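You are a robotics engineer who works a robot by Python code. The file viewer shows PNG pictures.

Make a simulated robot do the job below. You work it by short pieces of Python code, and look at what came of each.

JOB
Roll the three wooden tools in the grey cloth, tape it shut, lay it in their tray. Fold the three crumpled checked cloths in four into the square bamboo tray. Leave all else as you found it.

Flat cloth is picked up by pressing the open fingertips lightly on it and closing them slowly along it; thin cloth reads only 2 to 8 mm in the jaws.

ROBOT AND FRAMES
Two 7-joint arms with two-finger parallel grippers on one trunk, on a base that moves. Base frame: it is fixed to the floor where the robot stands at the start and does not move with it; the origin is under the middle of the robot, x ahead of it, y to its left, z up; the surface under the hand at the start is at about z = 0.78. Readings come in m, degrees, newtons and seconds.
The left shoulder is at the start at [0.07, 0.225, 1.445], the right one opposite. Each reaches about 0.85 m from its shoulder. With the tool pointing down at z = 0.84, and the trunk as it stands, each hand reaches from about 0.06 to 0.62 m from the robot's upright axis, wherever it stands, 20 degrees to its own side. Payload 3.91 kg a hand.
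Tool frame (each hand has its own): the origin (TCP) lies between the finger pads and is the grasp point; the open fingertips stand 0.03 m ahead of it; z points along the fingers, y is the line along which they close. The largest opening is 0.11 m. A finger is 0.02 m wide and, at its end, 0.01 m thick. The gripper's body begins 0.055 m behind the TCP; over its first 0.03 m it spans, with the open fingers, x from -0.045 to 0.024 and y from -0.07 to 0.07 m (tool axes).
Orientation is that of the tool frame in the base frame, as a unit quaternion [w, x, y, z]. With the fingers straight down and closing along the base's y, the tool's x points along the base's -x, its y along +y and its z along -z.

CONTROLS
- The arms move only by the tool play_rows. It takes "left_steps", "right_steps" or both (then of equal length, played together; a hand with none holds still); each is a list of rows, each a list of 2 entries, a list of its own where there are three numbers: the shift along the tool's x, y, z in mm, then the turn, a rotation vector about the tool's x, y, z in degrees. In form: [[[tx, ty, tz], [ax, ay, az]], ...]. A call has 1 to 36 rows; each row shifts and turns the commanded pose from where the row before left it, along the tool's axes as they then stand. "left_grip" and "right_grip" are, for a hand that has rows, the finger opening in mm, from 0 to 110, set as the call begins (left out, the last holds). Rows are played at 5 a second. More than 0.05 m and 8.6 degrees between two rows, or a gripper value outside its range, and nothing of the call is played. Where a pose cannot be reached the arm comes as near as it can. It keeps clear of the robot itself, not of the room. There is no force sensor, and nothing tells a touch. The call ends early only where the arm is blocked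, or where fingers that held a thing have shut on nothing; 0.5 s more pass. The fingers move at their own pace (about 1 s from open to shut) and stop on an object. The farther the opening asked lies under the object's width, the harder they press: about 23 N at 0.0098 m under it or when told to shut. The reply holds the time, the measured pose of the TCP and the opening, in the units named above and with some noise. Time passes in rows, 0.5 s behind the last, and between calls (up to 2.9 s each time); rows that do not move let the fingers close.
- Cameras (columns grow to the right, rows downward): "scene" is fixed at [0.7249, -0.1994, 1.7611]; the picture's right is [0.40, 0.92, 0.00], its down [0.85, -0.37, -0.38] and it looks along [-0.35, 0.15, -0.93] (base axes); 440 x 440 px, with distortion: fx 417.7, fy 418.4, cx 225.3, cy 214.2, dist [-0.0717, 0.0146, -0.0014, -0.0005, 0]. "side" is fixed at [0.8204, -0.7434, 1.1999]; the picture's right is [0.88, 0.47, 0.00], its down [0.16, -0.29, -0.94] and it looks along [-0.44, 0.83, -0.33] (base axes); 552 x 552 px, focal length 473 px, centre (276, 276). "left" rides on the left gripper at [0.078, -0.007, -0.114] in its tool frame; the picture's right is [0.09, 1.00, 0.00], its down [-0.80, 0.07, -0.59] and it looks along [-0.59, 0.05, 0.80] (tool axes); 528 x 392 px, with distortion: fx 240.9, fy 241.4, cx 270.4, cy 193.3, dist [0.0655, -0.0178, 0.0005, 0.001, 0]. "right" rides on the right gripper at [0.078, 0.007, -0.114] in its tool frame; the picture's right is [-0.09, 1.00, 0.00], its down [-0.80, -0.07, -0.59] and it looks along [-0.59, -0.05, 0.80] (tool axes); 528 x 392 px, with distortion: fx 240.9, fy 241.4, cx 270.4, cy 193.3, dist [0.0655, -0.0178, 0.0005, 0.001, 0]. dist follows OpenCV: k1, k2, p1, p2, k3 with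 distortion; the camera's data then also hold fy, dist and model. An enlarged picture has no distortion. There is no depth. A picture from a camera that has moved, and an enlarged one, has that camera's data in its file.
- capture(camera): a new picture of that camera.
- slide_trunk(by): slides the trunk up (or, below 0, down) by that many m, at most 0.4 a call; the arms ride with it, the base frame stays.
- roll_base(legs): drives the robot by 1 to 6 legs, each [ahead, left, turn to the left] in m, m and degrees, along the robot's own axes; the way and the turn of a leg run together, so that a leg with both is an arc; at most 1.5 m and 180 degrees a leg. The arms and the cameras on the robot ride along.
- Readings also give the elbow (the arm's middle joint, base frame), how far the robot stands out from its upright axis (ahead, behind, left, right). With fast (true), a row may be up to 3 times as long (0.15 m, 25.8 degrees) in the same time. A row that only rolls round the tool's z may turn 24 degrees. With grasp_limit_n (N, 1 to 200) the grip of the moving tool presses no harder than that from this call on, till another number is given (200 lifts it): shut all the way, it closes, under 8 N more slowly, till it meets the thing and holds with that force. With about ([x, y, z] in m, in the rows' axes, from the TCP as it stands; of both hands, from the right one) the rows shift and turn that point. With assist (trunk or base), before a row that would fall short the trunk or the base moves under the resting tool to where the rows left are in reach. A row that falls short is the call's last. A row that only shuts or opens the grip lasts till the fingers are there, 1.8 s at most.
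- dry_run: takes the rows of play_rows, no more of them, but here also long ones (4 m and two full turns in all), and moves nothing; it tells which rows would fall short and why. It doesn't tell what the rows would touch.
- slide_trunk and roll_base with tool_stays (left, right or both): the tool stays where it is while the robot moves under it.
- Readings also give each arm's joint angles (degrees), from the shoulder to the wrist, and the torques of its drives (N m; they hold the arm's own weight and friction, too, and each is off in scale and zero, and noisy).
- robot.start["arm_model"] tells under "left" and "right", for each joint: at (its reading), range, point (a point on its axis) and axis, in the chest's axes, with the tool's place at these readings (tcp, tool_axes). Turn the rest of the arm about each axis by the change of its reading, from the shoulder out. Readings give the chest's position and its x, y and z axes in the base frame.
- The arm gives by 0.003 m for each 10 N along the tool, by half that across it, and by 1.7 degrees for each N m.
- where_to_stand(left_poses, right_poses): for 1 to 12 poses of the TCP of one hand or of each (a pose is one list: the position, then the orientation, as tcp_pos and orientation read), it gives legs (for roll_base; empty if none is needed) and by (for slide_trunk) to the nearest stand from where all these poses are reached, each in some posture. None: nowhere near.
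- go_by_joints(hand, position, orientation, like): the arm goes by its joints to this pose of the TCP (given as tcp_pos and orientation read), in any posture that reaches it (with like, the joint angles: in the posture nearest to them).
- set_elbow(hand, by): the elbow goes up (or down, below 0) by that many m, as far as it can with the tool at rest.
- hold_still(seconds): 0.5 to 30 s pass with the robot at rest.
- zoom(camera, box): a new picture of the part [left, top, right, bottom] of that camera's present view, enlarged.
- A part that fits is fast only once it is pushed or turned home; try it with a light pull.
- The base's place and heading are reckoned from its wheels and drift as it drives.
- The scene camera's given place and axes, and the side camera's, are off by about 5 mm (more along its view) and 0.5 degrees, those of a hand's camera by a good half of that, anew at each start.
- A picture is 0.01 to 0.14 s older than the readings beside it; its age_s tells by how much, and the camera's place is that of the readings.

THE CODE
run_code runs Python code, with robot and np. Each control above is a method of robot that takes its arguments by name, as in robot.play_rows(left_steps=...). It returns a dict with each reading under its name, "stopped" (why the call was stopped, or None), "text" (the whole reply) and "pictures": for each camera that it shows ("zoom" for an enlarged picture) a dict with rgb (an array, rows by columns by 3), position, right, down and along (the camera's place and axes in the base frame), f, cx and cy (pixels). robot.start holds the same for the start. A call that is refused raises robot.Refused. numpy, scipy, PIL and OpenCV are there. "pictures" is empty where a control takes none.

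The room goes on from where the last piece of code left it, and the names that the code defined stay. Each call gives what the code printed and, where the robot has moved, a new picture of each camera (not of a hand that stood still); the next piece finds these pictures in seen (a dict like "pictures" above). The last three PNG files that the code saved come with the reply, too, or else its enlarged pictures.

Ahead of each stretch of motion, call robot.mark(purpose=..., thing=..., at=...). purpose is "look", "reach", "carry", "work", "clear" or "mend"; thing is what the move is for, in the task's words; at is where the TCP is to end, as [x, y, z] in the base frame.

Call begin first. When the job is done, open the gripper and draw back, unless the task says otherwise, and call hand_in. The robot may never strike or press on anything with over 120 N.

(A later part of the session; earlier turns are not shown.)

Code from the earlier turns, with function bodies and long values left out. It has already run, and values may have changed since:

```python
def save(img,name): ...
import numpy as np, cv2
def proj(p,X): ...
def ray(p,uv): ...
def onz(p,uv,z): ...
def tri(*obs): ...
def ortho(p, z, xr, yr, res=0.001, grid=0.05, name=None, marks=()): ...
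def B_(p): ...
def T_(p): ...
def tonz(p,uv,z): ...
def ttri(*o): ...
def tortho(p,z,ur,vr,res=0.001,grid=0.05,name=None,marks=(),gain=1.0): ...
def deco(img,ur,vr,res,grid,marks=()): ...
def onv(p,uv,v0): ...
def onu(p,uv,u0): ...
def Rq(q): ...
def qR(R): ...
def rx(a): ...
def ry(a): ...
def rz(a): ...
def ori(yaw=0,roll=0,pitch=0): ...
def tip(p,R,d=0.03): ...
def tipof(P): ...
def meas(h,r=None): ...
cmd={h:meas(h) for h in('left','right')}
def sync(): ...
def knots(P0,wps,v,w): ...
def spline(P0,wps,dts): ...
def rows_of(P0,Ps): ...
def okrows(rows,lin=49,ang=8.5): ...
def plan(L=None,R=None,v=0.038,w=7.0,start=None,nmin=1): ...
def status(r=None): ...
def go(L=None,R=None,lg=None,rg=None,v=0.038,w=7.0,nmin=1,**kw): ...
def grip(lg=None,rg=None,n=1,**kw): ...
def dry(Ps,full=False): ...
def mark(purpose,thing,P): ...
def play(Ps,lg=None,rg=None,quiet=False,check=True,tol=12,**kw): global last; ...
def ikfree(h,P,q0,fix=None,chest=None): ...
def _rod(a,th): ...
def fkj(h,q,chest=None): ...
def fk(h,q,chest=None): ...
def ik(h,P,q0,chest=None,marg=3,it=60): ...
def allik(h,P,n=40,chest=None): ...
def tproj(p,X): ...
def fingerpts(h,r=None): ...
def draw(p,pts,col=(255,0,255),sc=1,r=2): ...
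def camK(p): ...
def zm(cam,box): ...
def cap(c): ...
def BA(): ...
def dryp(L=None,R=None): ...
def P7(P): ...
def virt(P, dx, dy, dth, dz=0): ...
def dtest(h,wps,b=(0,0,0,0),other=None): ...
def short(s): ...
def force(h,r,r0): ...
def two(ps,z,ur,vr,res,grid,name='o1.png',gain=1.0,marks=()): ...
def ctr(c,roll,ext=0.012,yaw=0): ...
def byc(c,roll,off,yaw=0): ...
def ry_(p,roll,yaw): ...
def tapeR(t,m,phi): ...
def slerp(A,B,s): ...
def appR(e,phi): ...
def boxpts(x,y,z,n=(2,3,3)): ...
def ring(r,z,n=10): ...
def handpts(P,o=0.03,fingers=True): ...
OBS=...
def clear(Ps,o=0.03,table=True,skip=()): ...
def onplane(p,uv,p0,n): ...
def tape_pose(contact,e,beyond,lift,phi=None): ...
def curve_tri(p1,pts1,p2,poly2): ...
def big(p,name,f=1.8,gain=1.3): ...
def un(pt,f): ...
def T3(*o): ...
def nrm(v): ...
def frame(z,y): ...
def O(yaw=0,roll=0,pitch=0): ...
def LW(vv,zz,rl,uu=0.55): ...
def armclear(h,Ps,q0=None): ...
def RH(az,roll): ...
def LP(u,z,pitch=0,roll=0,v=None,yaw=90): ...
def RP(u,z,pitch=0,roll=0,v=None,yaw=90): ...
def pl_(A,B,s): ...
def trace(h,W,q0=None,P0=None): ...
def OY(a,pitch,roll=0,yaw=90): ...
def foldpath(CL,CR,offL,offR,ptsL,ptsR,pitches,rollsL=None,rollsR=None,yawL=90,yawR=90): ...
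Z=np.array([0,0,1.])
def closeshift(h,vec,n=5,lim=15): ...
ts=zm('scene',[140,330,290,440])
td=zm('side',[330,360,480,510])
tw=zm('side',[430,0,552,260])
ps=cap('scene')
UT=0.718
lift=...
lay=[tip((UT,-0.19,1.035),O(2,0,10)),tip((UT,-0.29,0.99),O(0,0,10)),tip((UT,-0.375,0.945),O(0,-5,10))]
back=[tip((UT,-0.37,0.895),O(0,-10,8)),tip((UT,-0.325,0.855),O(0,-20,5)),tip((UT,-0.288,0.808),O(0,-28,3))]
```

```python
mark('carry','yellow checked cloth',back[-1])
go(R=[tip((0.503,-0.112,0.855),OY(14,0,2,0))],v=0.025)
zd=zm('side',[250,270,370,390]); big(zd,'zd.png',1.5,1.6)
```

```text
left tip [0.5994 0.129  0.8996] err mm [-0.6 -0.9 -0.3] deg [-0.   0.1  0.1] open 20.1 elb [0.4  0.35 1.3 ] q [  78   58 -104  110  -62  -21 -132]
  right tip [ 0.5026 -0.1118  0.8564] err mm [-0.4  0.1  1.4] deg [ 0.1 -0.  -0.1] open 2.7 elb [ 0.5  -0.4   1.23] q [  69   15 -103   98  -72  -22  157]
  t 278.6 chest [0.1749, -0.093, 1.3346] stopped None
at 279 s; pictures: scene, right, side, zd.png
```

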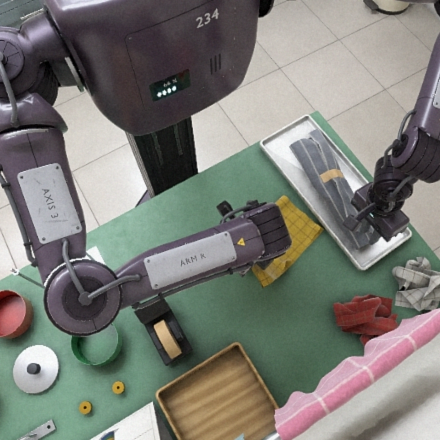

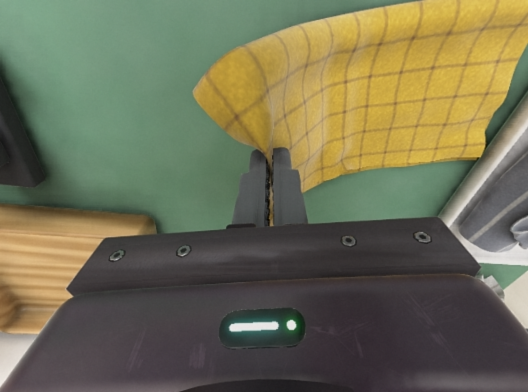

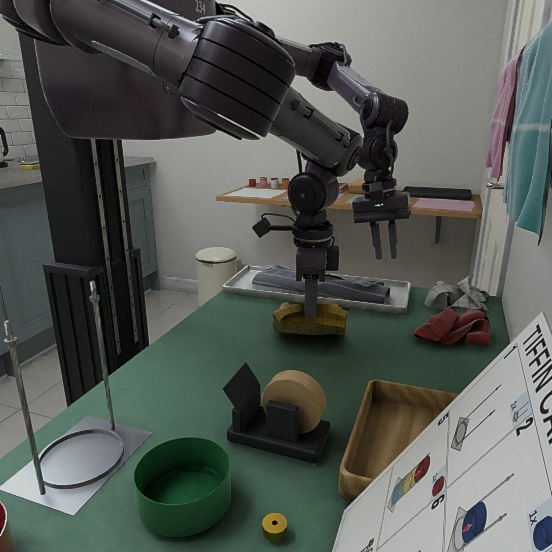

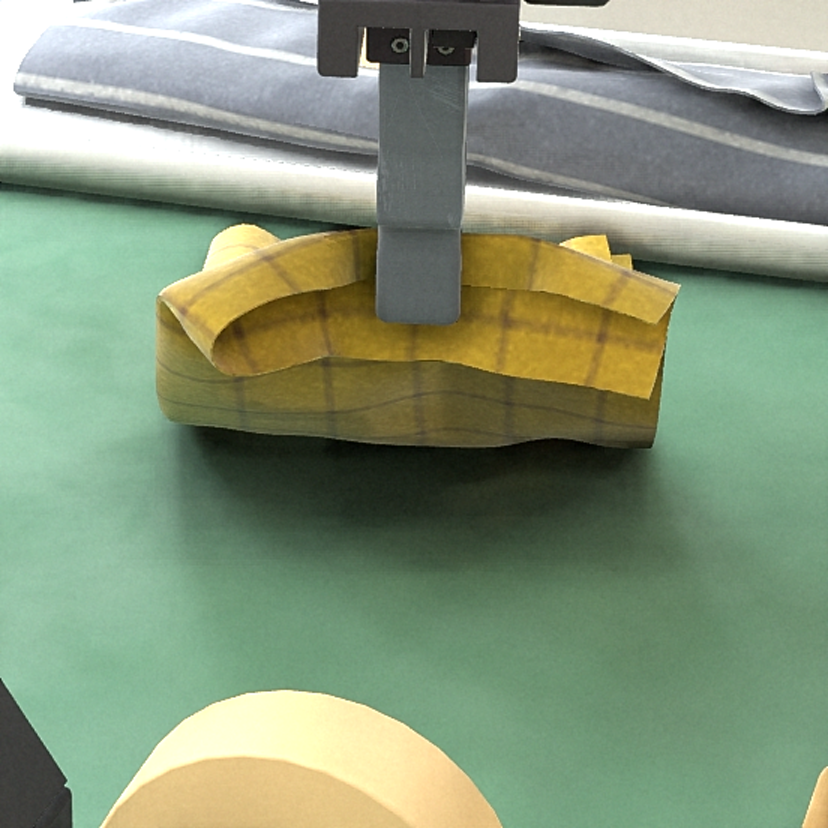

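```python
lift=[tip((0.545,-0.085,0.955),OY(16,3,0,0)),tip((0.64,-0.10,1.03),OY(12,8,0,0)),tip((UT-0.003,-0.15,1.04),O(3,0,10))+(0.025,)]
Ps=plan(R=lift,v=0.03); clear(Ps,0.003)
play(Ps)
zd=zm('side',[350,180,530,380]); big(zd,'zd.png',1.5,1.6)
pr=cap('right'); big(pr,'r.png',1.6,1.1)
```

```text
clear mm {'right': {'towels': 3, 'bodyz': 173}}
  left tip [0.5995 0.1289 0.8996] err mm [-0.5 -1.1 -0.3] deg [-0.   0.1  0. ] open 20.1 elb [0.4  0.35 1.3 ] q [  79   58 -106  110  -62  -21 -132]
  right tip [ 0.7147 -0.1498  1.0417] err mm [-0.4  0.2  1.7] deg [-0.1 -0.1 -0.1] open 2.7 elb [ 0.52 -0.39  1.4 ] q [ 103   13 -109   82  -72    5  156]
  t 281.8 chest [0.1758, -0.0932, 1.3349] stopped None
at 282 s; pictures: scene, right, side, zd.png, r.png
```

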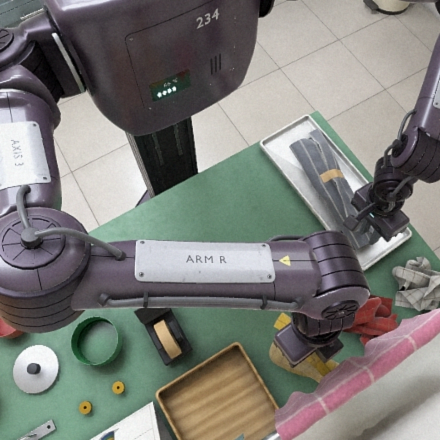

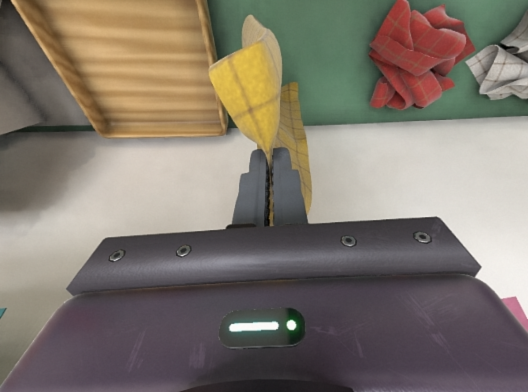

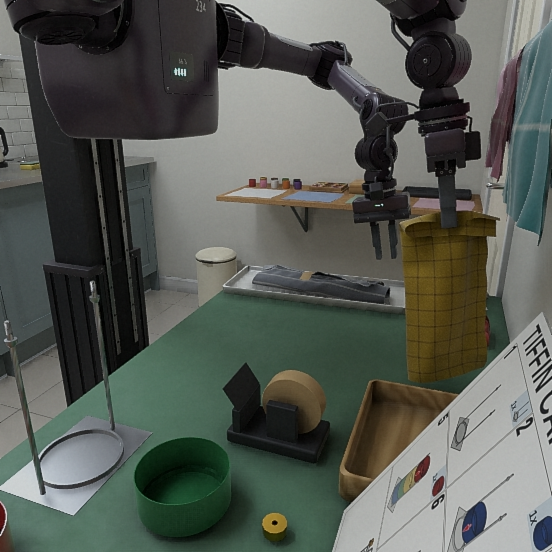

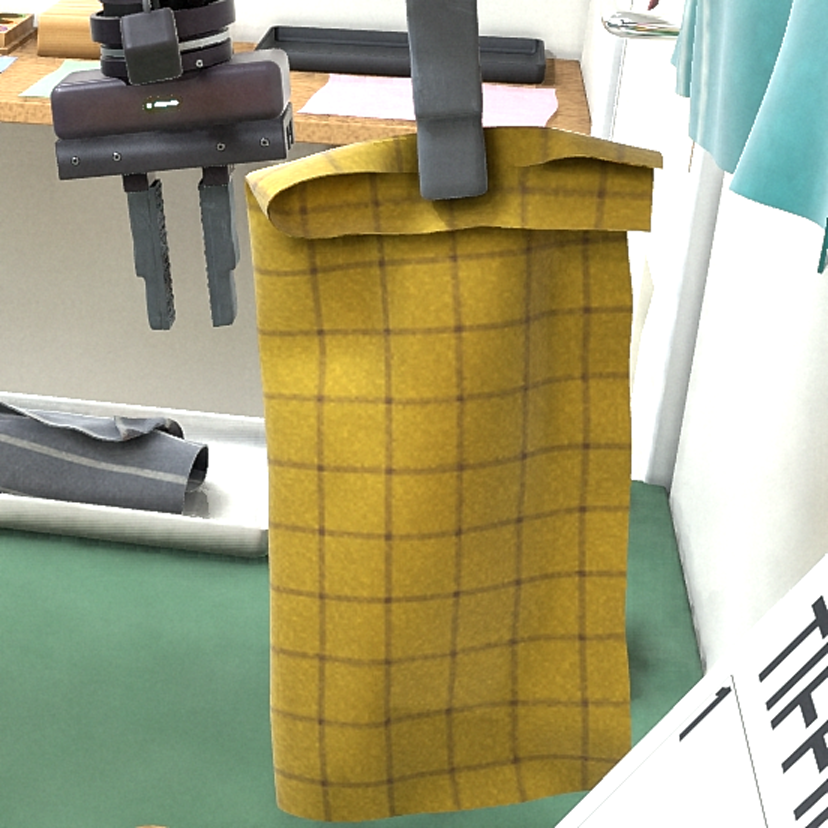

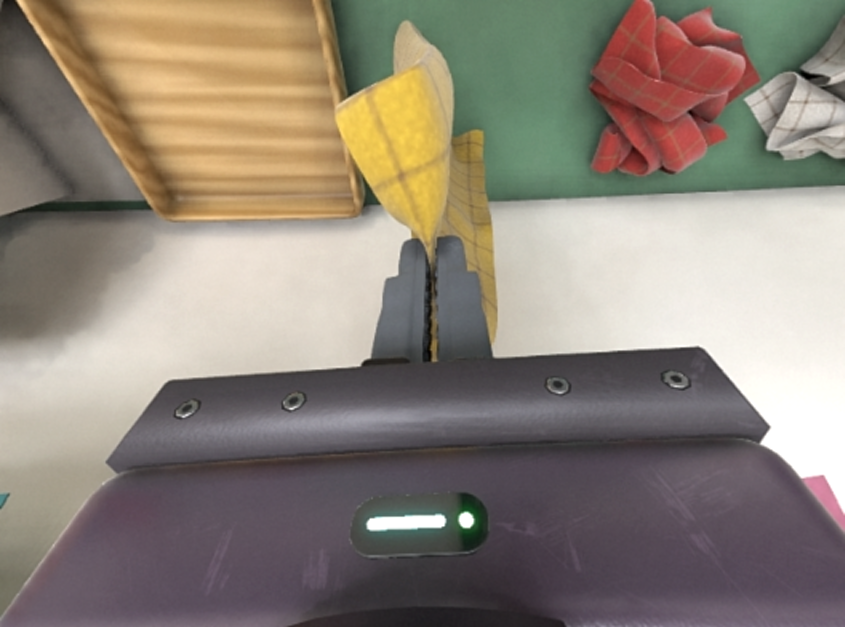

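```python
for q in [(250,178),(661,160),(275,800),(630,740)]: print(np.round(onv(zd,un(q,1.5),-0.16),3))
lay=[tip((UT,-0.24,1.02),O(0,0,10)),tip((UT,-0.32,0.975),O(0,0,10)),tip((UT,-0.39,0.94),O(0,-5,9))]
Ps=plan(R=lay,v=0.025); clear(Ps,0.003)
play(Ps)
zd=zm('side',[350,280,510,480]); big(zd,'zd.png',1.5,1.6)
pr=cap('right'); big(pr,'r.png',1.6,1.1)
ts=zm('scene',[150,320,290,440]); big(ts,'zs.png',1.8,1.1)
```

```text
[ 0.646 -0.16   1.043]
[ 0.775 -0.16   1.059]
[ 0.676 -0.16   0.8  ]
[ 0.795 -0.16   0.85 ]
clear mm {'right': {'towels': 1, 'bodyz': 234}}
  left tip [0.5994 0.1283 0.8998] err mm [-0.6 -1.8 -0.1] deg [0.1 0.1 0. ] open 20.1 elb [0.4  0.35 1.3 ] q [  79   58 -106  110  -62  -21 -132]
  right tip [ 0.7175 -0.3898  0.9413] err mm [-0.6  0.2  1.3] deg [-0.  -0.1  0.2] open 2.7 elb [ 0.46 -0.52  1.36] q [  98   40 -122   86  -61   -3  135]
  t 287.1 chest [0.1756, -0.0944, 1.3352] stopped None
at 287 s; pictures: scene, right, side, zd.png, r.png, zs.png
```

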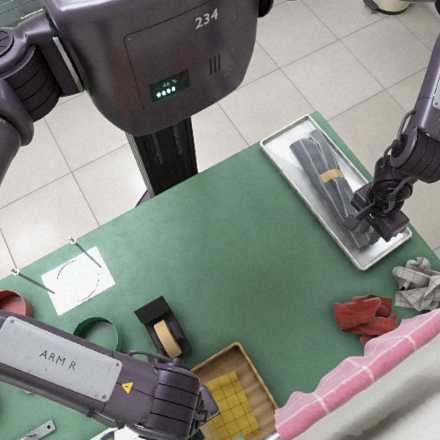

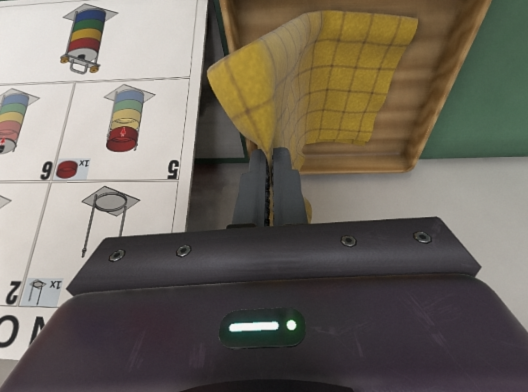

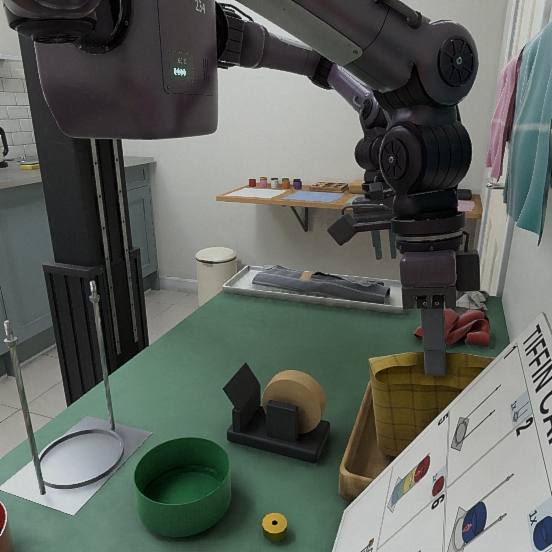

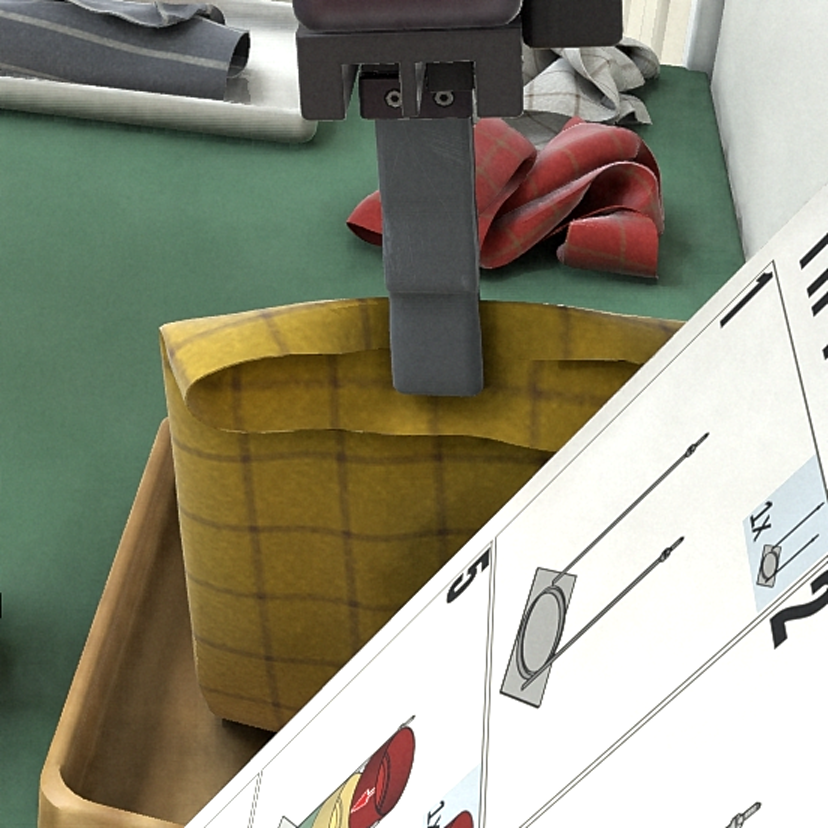

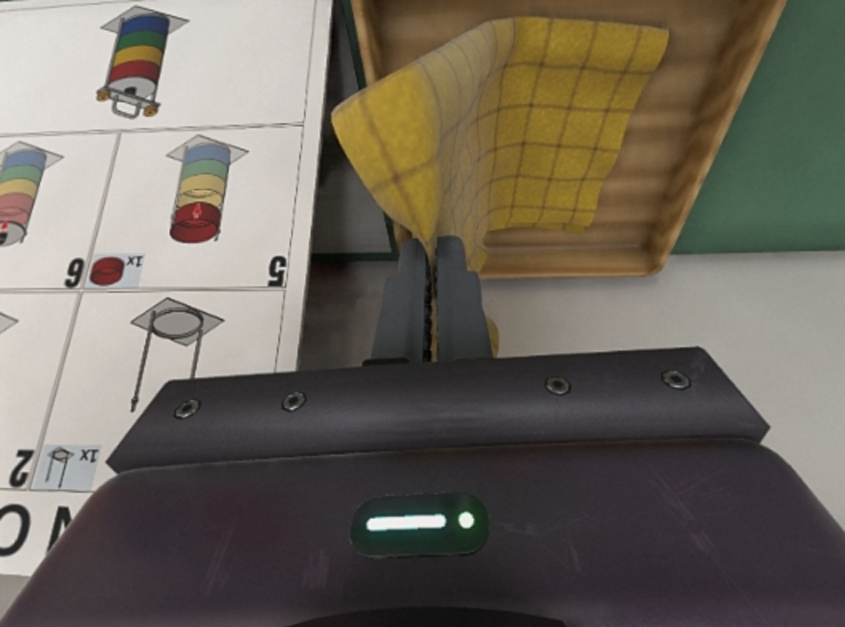

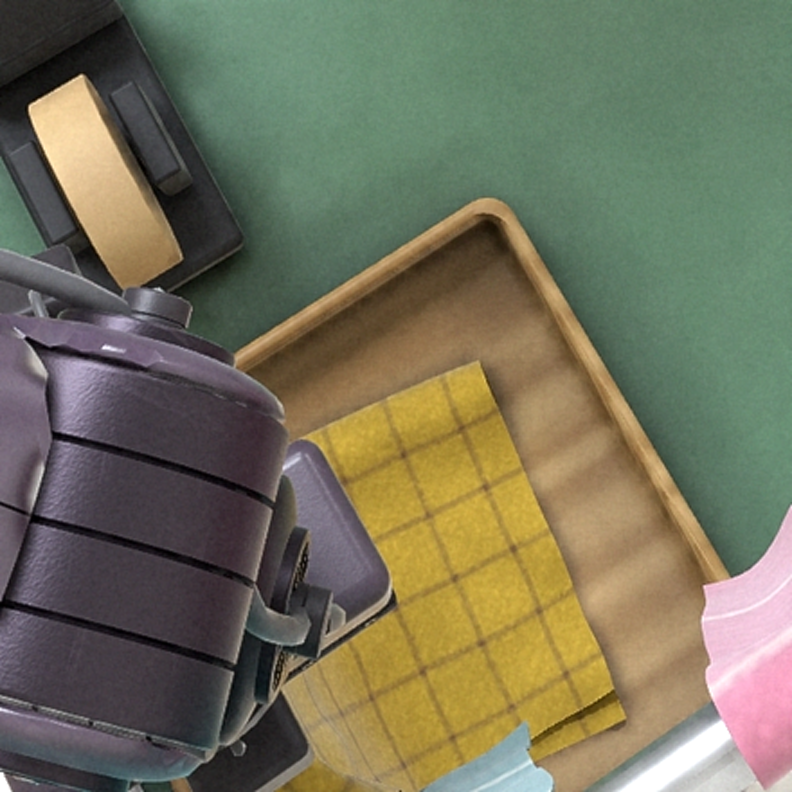

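```python
two([ts,pr],0.791,(0.63,0.84),(-0.44,-0.22),0.0004,0.02,'o1.png',gain=1.2)
for q in [(478,360),(613,688),(626,720),(540,505)]: print(np.round(tonz(ts,un(q,1.8),0.792),4))
```

```text
[ 0.6787 -0.2646  0.792 ]
[ 0.8025 -0.2819  0.792 ]
[ 0.8139 -0.2836  0.792 ]
[ 0.7354 -0.2717  0.792 ]
at 287 s; pictures: o1.png
```

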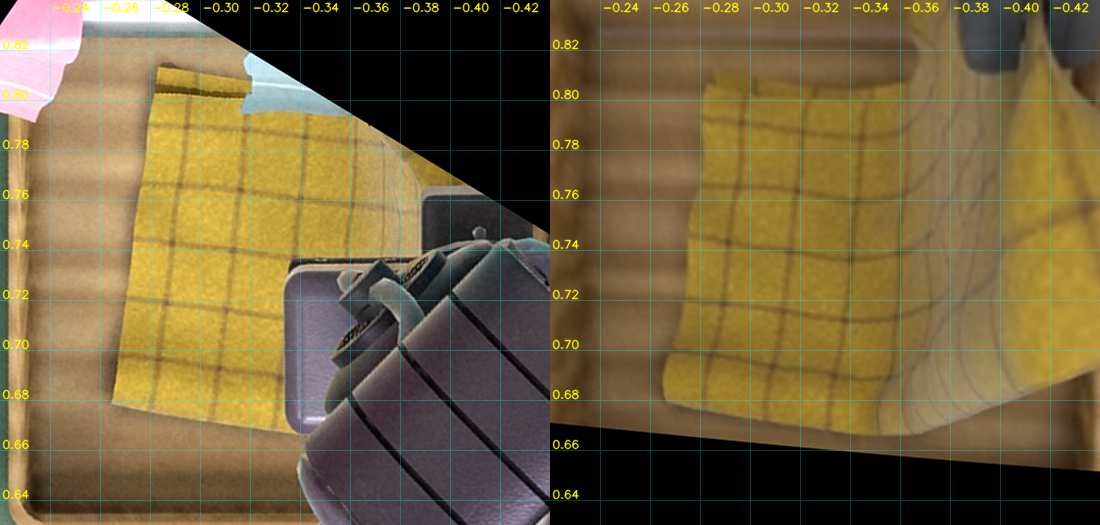

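```python
back=[tip((0.727,-0.385,0.885),OY(-6,9,-10,0)),tip((0.735,-0.352,0.845),OY(-8,9,-18,0)),tip((0.740,-0.319,0.810),OY(-8,9,-25,0))+(0.018,)]
print(dtest('right',back)); trace('right',back)
Ps=plan(R=back,v=0.022); clear(Ps,0.003)
mark('work','yellow checked cloth',back[-1])
play(Ps)
zd=zm('side',[350,310,500,480]); big(zd,'zd.png',1.5,1.6)
pr=cap('right'); big(pr,'r.png',1.6,1.1)
ts=zm('scene',[150,320,290,440]); big(ts,'zs.png',1.8,1.1)
```

```text
ok
   [ 0.727 -0.385  0.885] [  89.   30. -123.   74.  -60.   -5.  141.] 0.0 elb [ 0.49 -0.48  1.32]
   [ 0.735 -0.352  0.845] [  82.   14. -125.   58.  -64.   -6.  145.] 0.0 elb [ 0.52 -0.4   1.28]
   [ 0.74  -0.319  0.81 ] [  72.   -3. -130.   33.  -68.   -2.  142.] 0.1 elb [ 0.51 -0.31  1.23]
clear mm {'right': {'btrayL': 33, 'towels': 0, 'poster3': 39, 'poster4': 15, 'poster5': 37, 'bodyz': 73}}
  left tip [0.5993 0.1292 0.8995] err mm [-0.7 -0.8 -0.4] deg [-0.   0.1  0. ] open 20.1 elb [0.4  0.35 1.3 ] q [  79   58 -106  110  -61  -21 -132]
  right tip [ 0.7405 -0.3179  0.8112] err mm [0.5 1.  1.2] deg [ 0.1  0.1 -0.1] open 2.7 elb [ 0.51 -0.32  1.23] q [  71   -1 -122   34  -70   -9  139]
  t 289.7 chest [0.1756, -0.0927, 1.3369] stopped None
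at 290 s; pictures: scene, right, side, zd.png, r.png, zs.png
```

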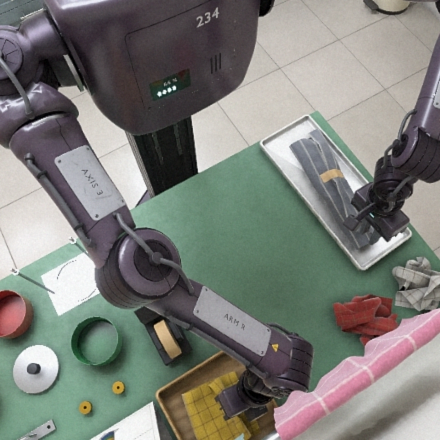

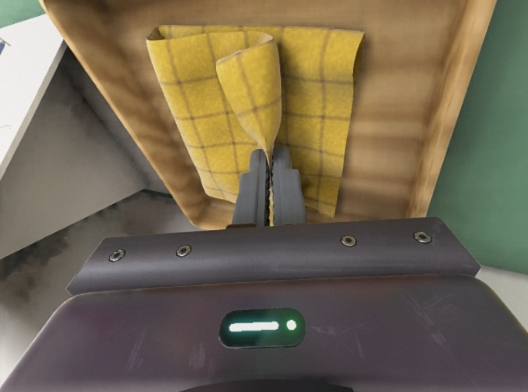

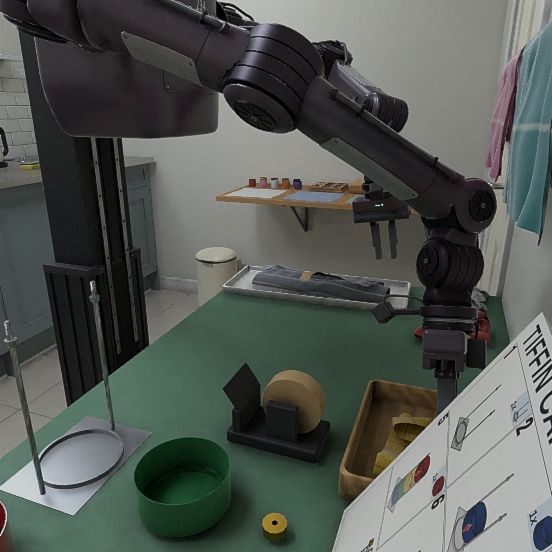

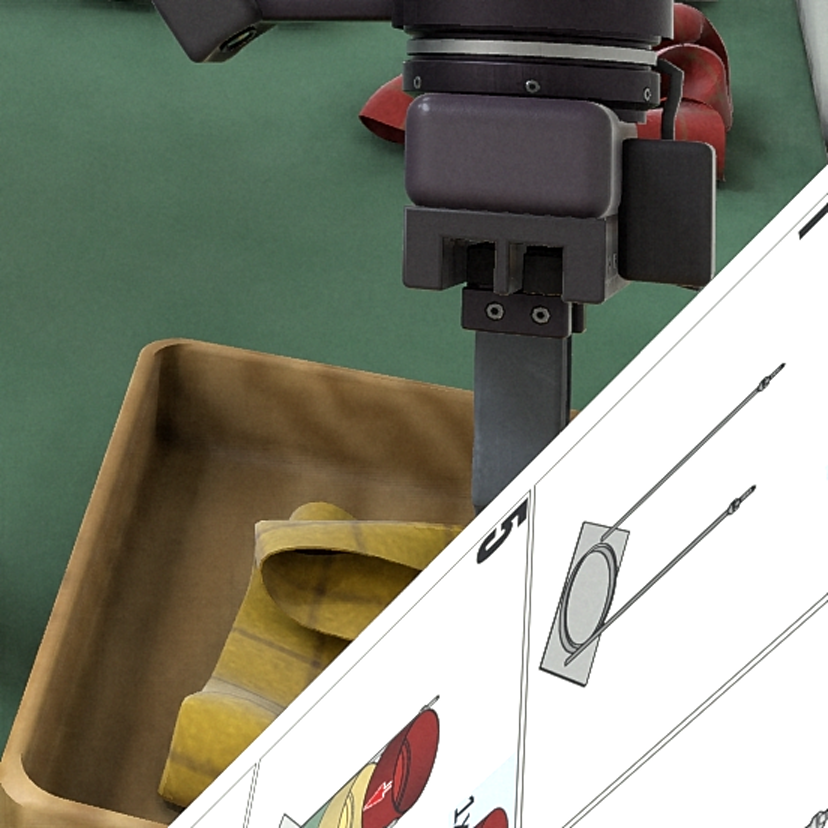

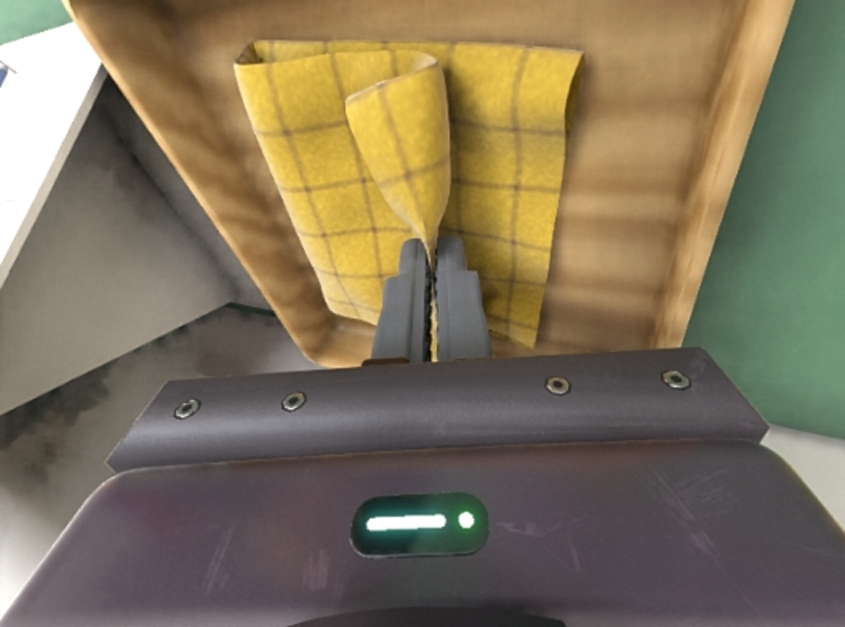

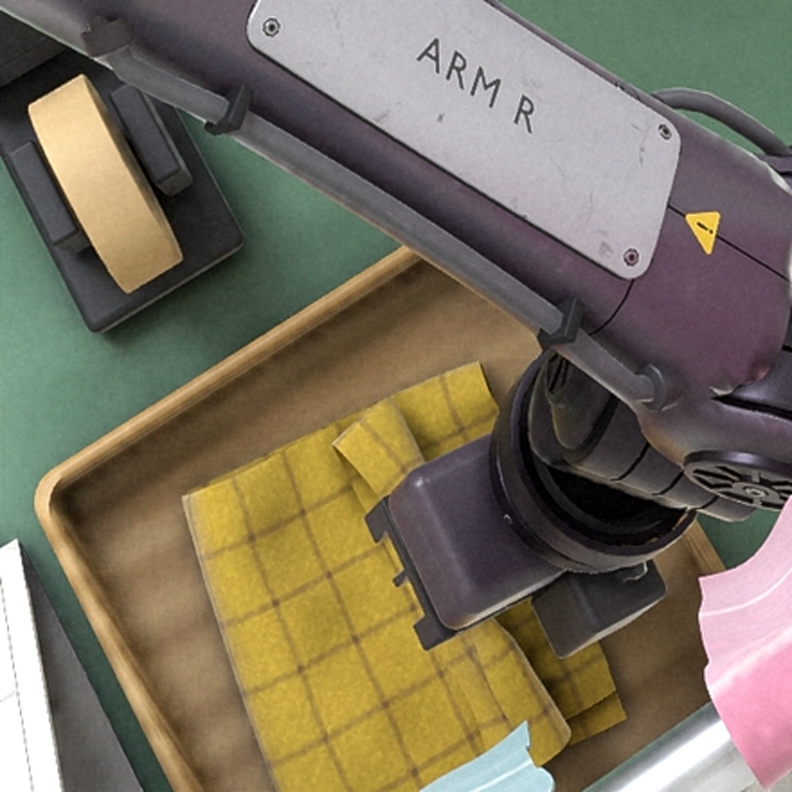

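```python
mark('clear','yellow checked cloth',tip((0.742,-0.26,0.86),cmd['right'][1]))
grip(rg=24)
pr=cap('right'); zr=zm('right',[130,10,400,230]); big(zr,'r.png',1.7,1.1)
ts=zm('scene',[170,350,280,440]); big(ts,'zs.png',1.8,1.1)
zd=zm('side',[370,390,460,480]); big(zd,'zd.png',1.3,1.8)
```

```text
left tip [0.5994 0.129  0.8995] err mm [-0.6 -0.9 -0.4] deg [-0.   0.1  0. ] open 20.1 elb [0.4  0.35 1.3 ] q [  79   58 -106  110  -61  -21 -132]
  right tip [ 0.7401 -0.3193  0.8111] err mm [ 0.1 -0.1  1. ] deg [-0.2 -0.1 -0. ] open 23.6 elb [ 0.51 -0.32  1.23] q [  71    0 -122   34  -70  -10  140]
  t 291.5 chest [0.1757, -0.093, 1.3369] stopped None
at 292 s; pictures: scene, right, side, r.png, zs.png, zd.png
```

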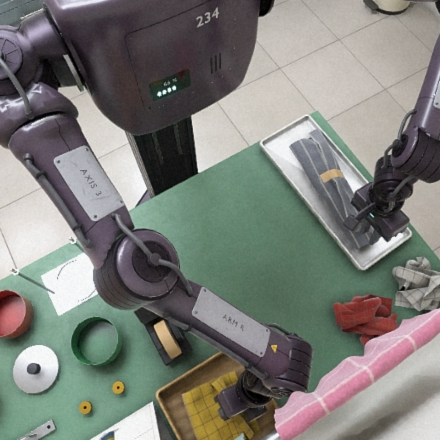

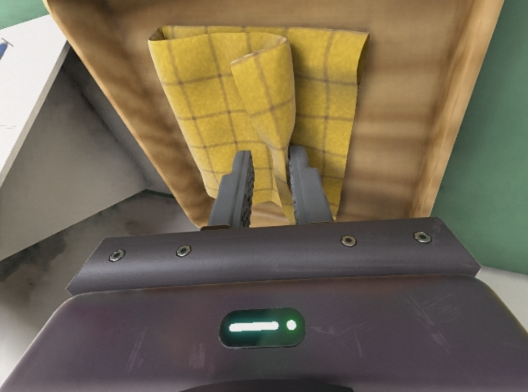

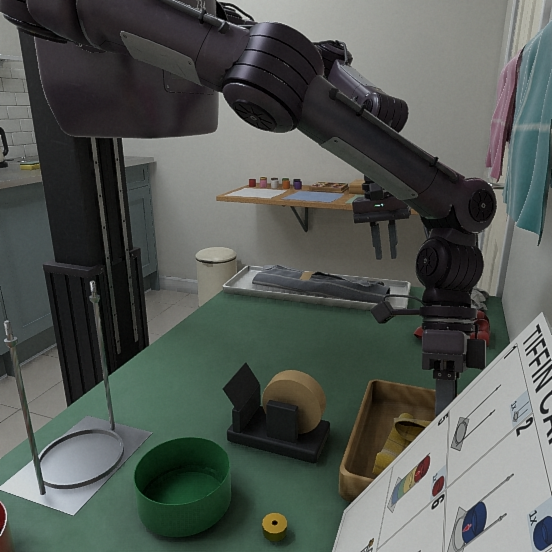

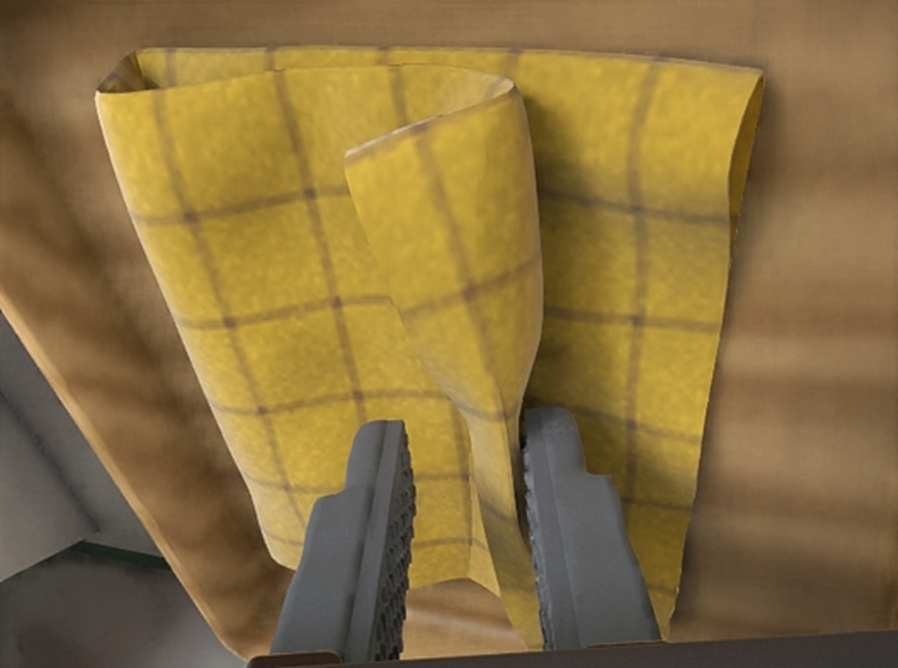

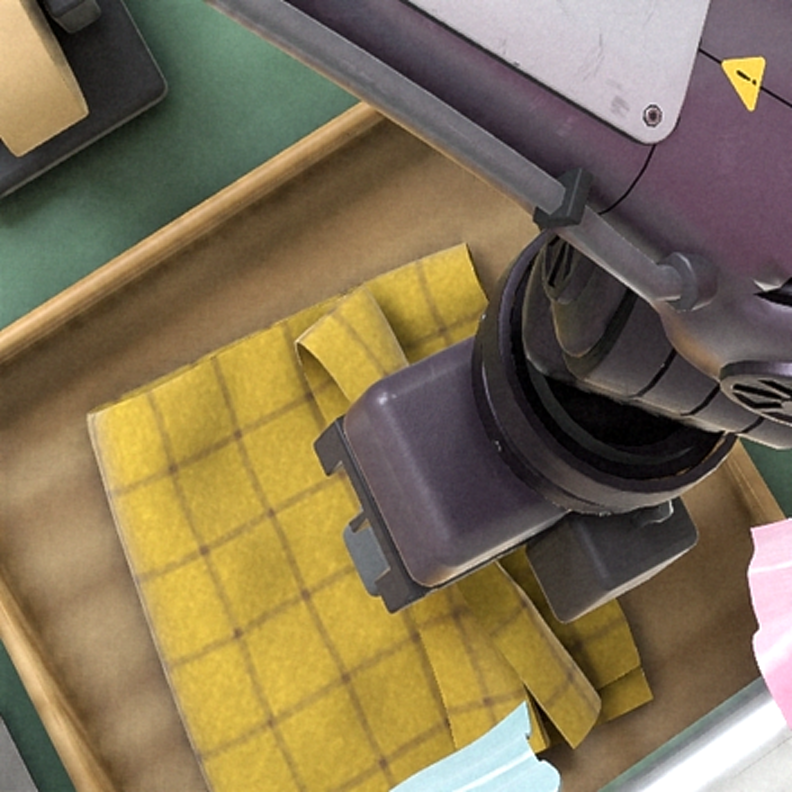

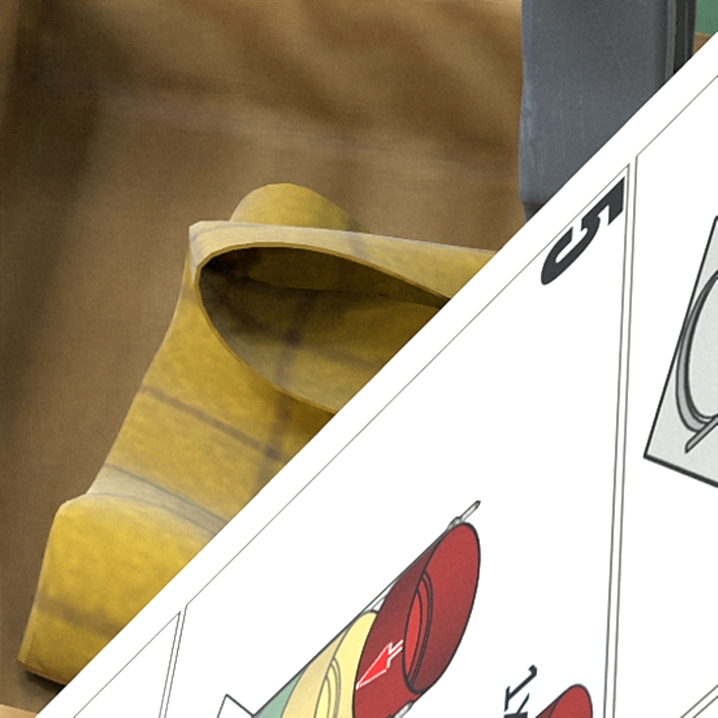

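```python
n2=np.array((0.139,0.990,0)); t0=tipof(cmd['right'])
go(R=[tip(t0+0.026*n2+0.003*Z,OY(-8,9,-16,0))],v=0.008)
pr=cap('right'); zr=zm('right',[110,10,380,230]); big(zr,'r.png',1.7,1.1)
ts=zm('scene',[170,350,280,440]); big(ts,'zs.png',1.8,1.1)
zd=zm('side',[370,380,460,470]); big(zd,'zd.png',1.3,1.8)
```

```text
left tip [0.5994 0.1289 0.8995] err mm [-0.6 -1.  -0.4] deg [-0.   0.1  0. ] open 20.1 elb [0.4  0.35 1.3 ] q [  79   58 -106  110  -61  -21 -132]
  right tip [ 0.7429 -0.2931  0.8152] err mm [-0.7  0.1  2.2] deg [-0.  0. -0.] open 23.6 elb [ 0.51 -0.36  1.25] q [  74    6 -116   45  -65  -10  141]
  t 292.8 chest [0.1758, -0.0933, 1.3369] stopped None
at 293 s; pictures: scene, right, side, r.png, zs.png, zd.png
```

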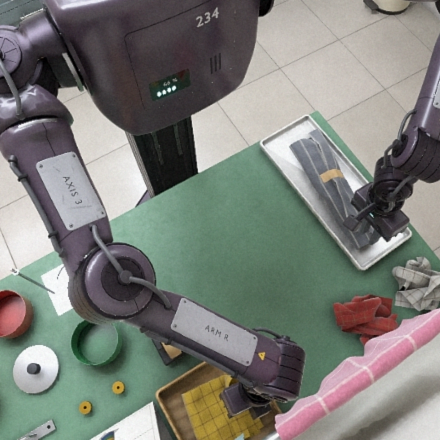

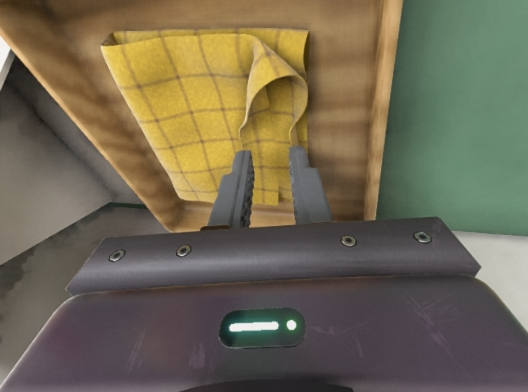

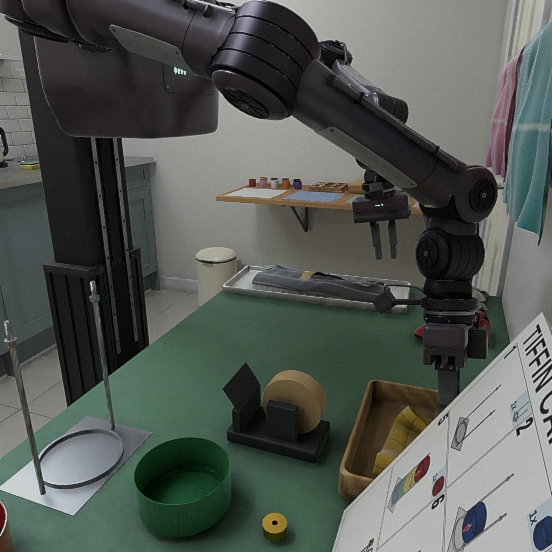

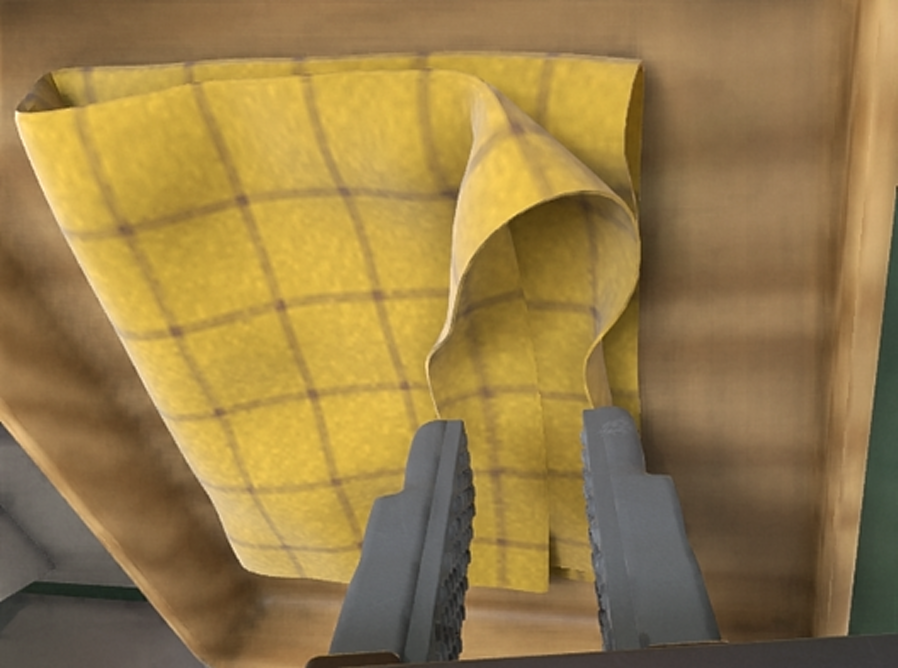

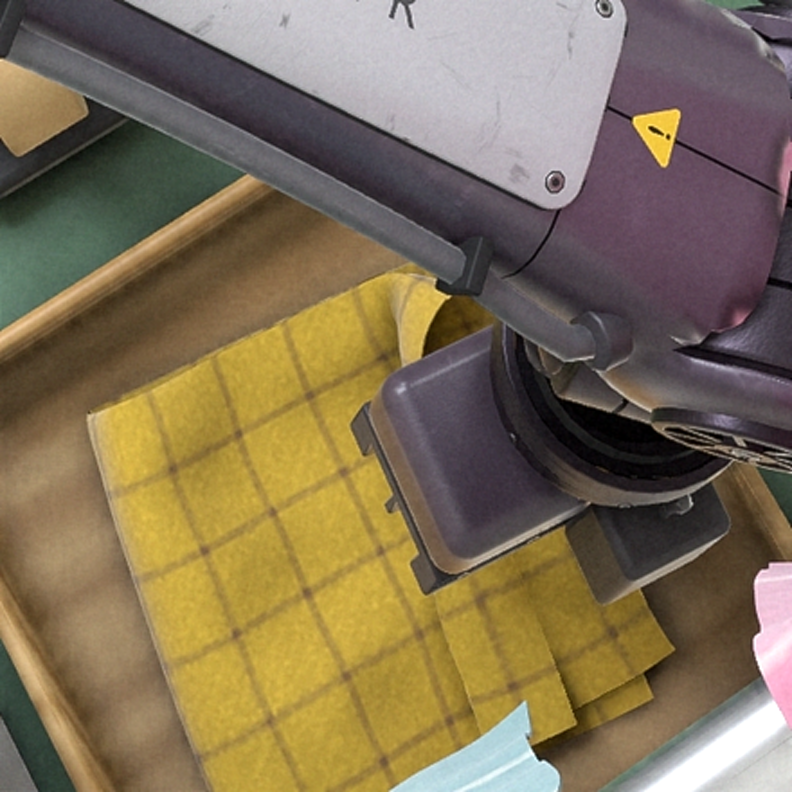

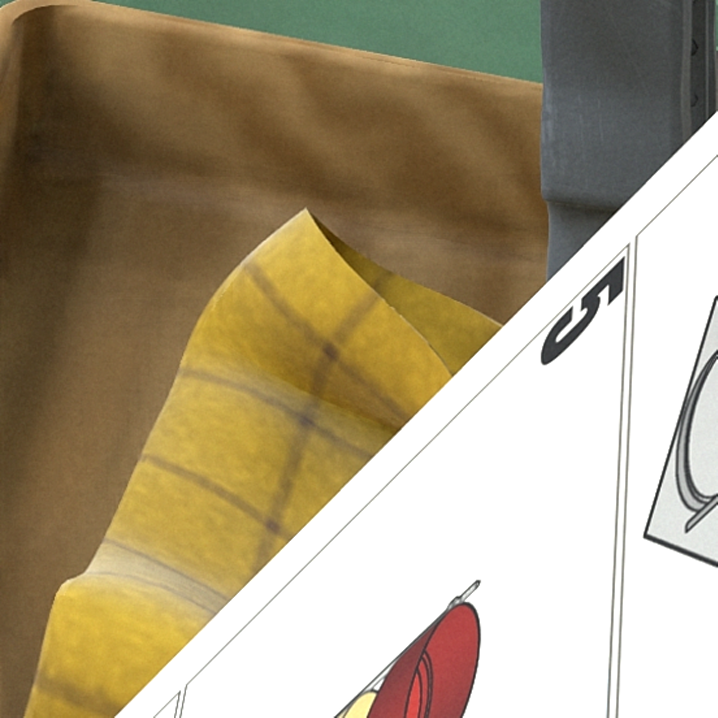

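```python
for k,a_,b_ in [('crease far',(548,592),(577,722)),('corner inner',(612,582),(675,652)),('g hem',(493,473),(482,599))]:
    print(k,T3((zr,a_,1.7),(ts,b_,1.8)))
print('cone top',T3((zr,(588,190),1.7),(zd,(307,209),1.3)))
print(np.round(fingerpts('right'),4))
zr2=zm('right',[215,60,325,200]); big(zr2,'r.png',2,1.2)
ts2=zm('scene',[220,400,270,440]); big(ts2,'zs.png',1.8,1.2)
```

```text
crease far (array([ 0.8063, -0.3058,  0.7981]), [0.3, 0.3])
corner inner (array([ 0.803 , -0.2786,  0.7989]), [7.9, 7.9])
g hem (array([ 0.7648, -0.3128,  0.7943]), [0.7, 0.7])
cone top (array([ 0.6898, -0.2707,  0.8143]), [0.8, 0.8])
[[ 0.7315 -0.3034  0.817 ]
 [ 0.7302 -0.3129  0.8197]
 [ 0.7512 -0.3053  0.82  ]
 [ 0.7498 -0.3148  0.8227]
 [ 0.7347 -0.2809  0.8105]
 [ 0.736  -0.2714  0.8077]
 [ 0.7544 -0.2829  0.8135]
 [ 0.7557 -0.2733  0.8107]]
at 293 s; pictures: r.png, zs.png
```

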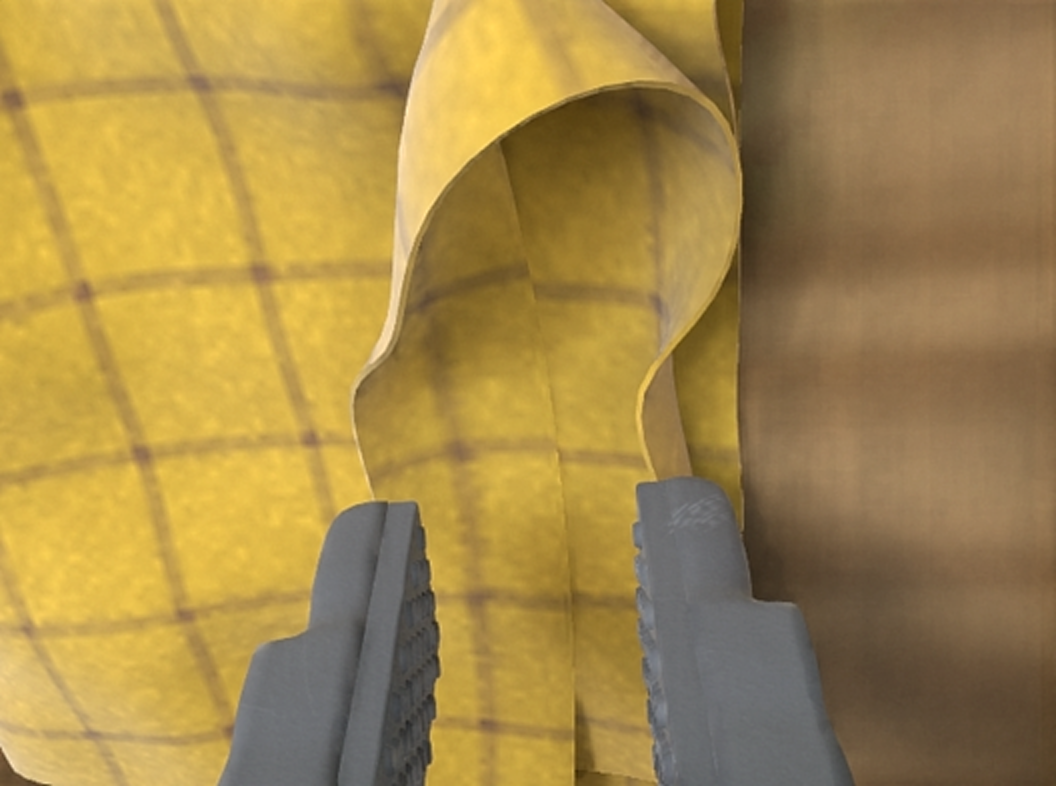

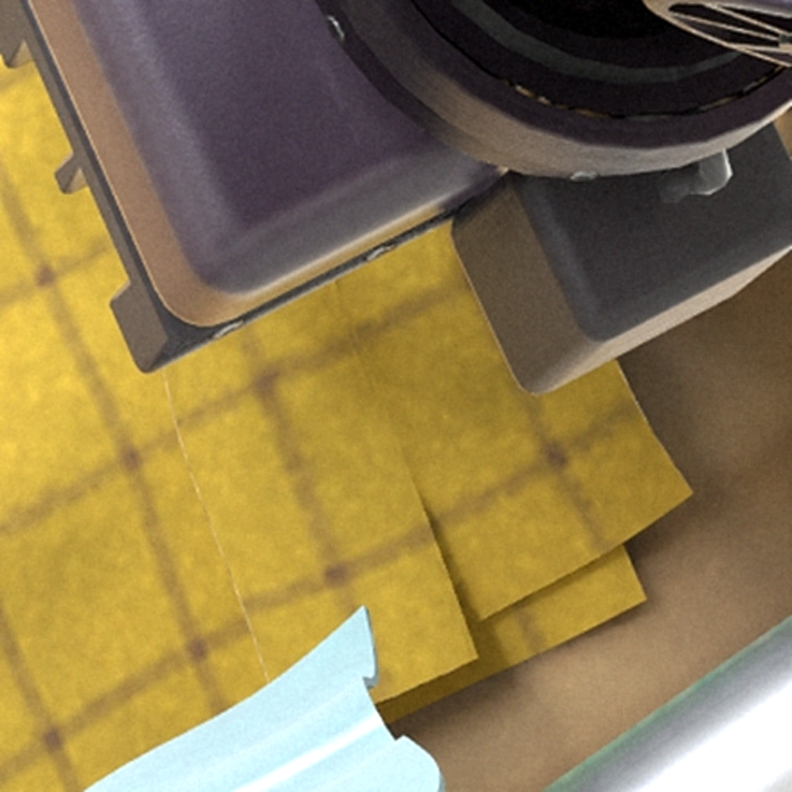

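```python
mark('mend','yellow checked cloth',tip((0.742,-0.345,0.80),cmd['right'][1]))
go(R=[tip((0.743,-0.300,0.836),OY(-8,9,-12,0)),tip((0.739,-0.335,0.842),OY(-8,9,-6,0))],v=0.018)
pr=cap('right'); zr=zm('right',[170,20,440,230]); big(zr,'r.png',1.7,1.1)
ts=zm('scene',[170,350,280,440]); big(ts,'zs.png',1.8,1.1)
zd=zm('side',[370,380,460,470]); big(zd,'zd.png',1.3,1.8)
```

```text
left tip [0.5993 0.1285 0.8997] err mm [-0.6 -1.4 -0.2] deg [-0.   0.1  0. ] open 20.1 elb [0.4  0.35 1.3 ] q [  79   58 -106  110  -61  -21 -132]
  right tip [ 0.7389 -0.3353  0.8429] err mm [-0.2 -0.3  0.9] deg [ 0.  -0.1 -0. ] open 23.6 elb [ 0.5  -0.45  1.28] q [  79   25 -114   65  -59   -8  140]
  t 294.9 chest [0.1757, -0.094, 1.3361] stopped None
at 295 s; pictures: scene, right, side, r.png, zs.png, zd.png
```

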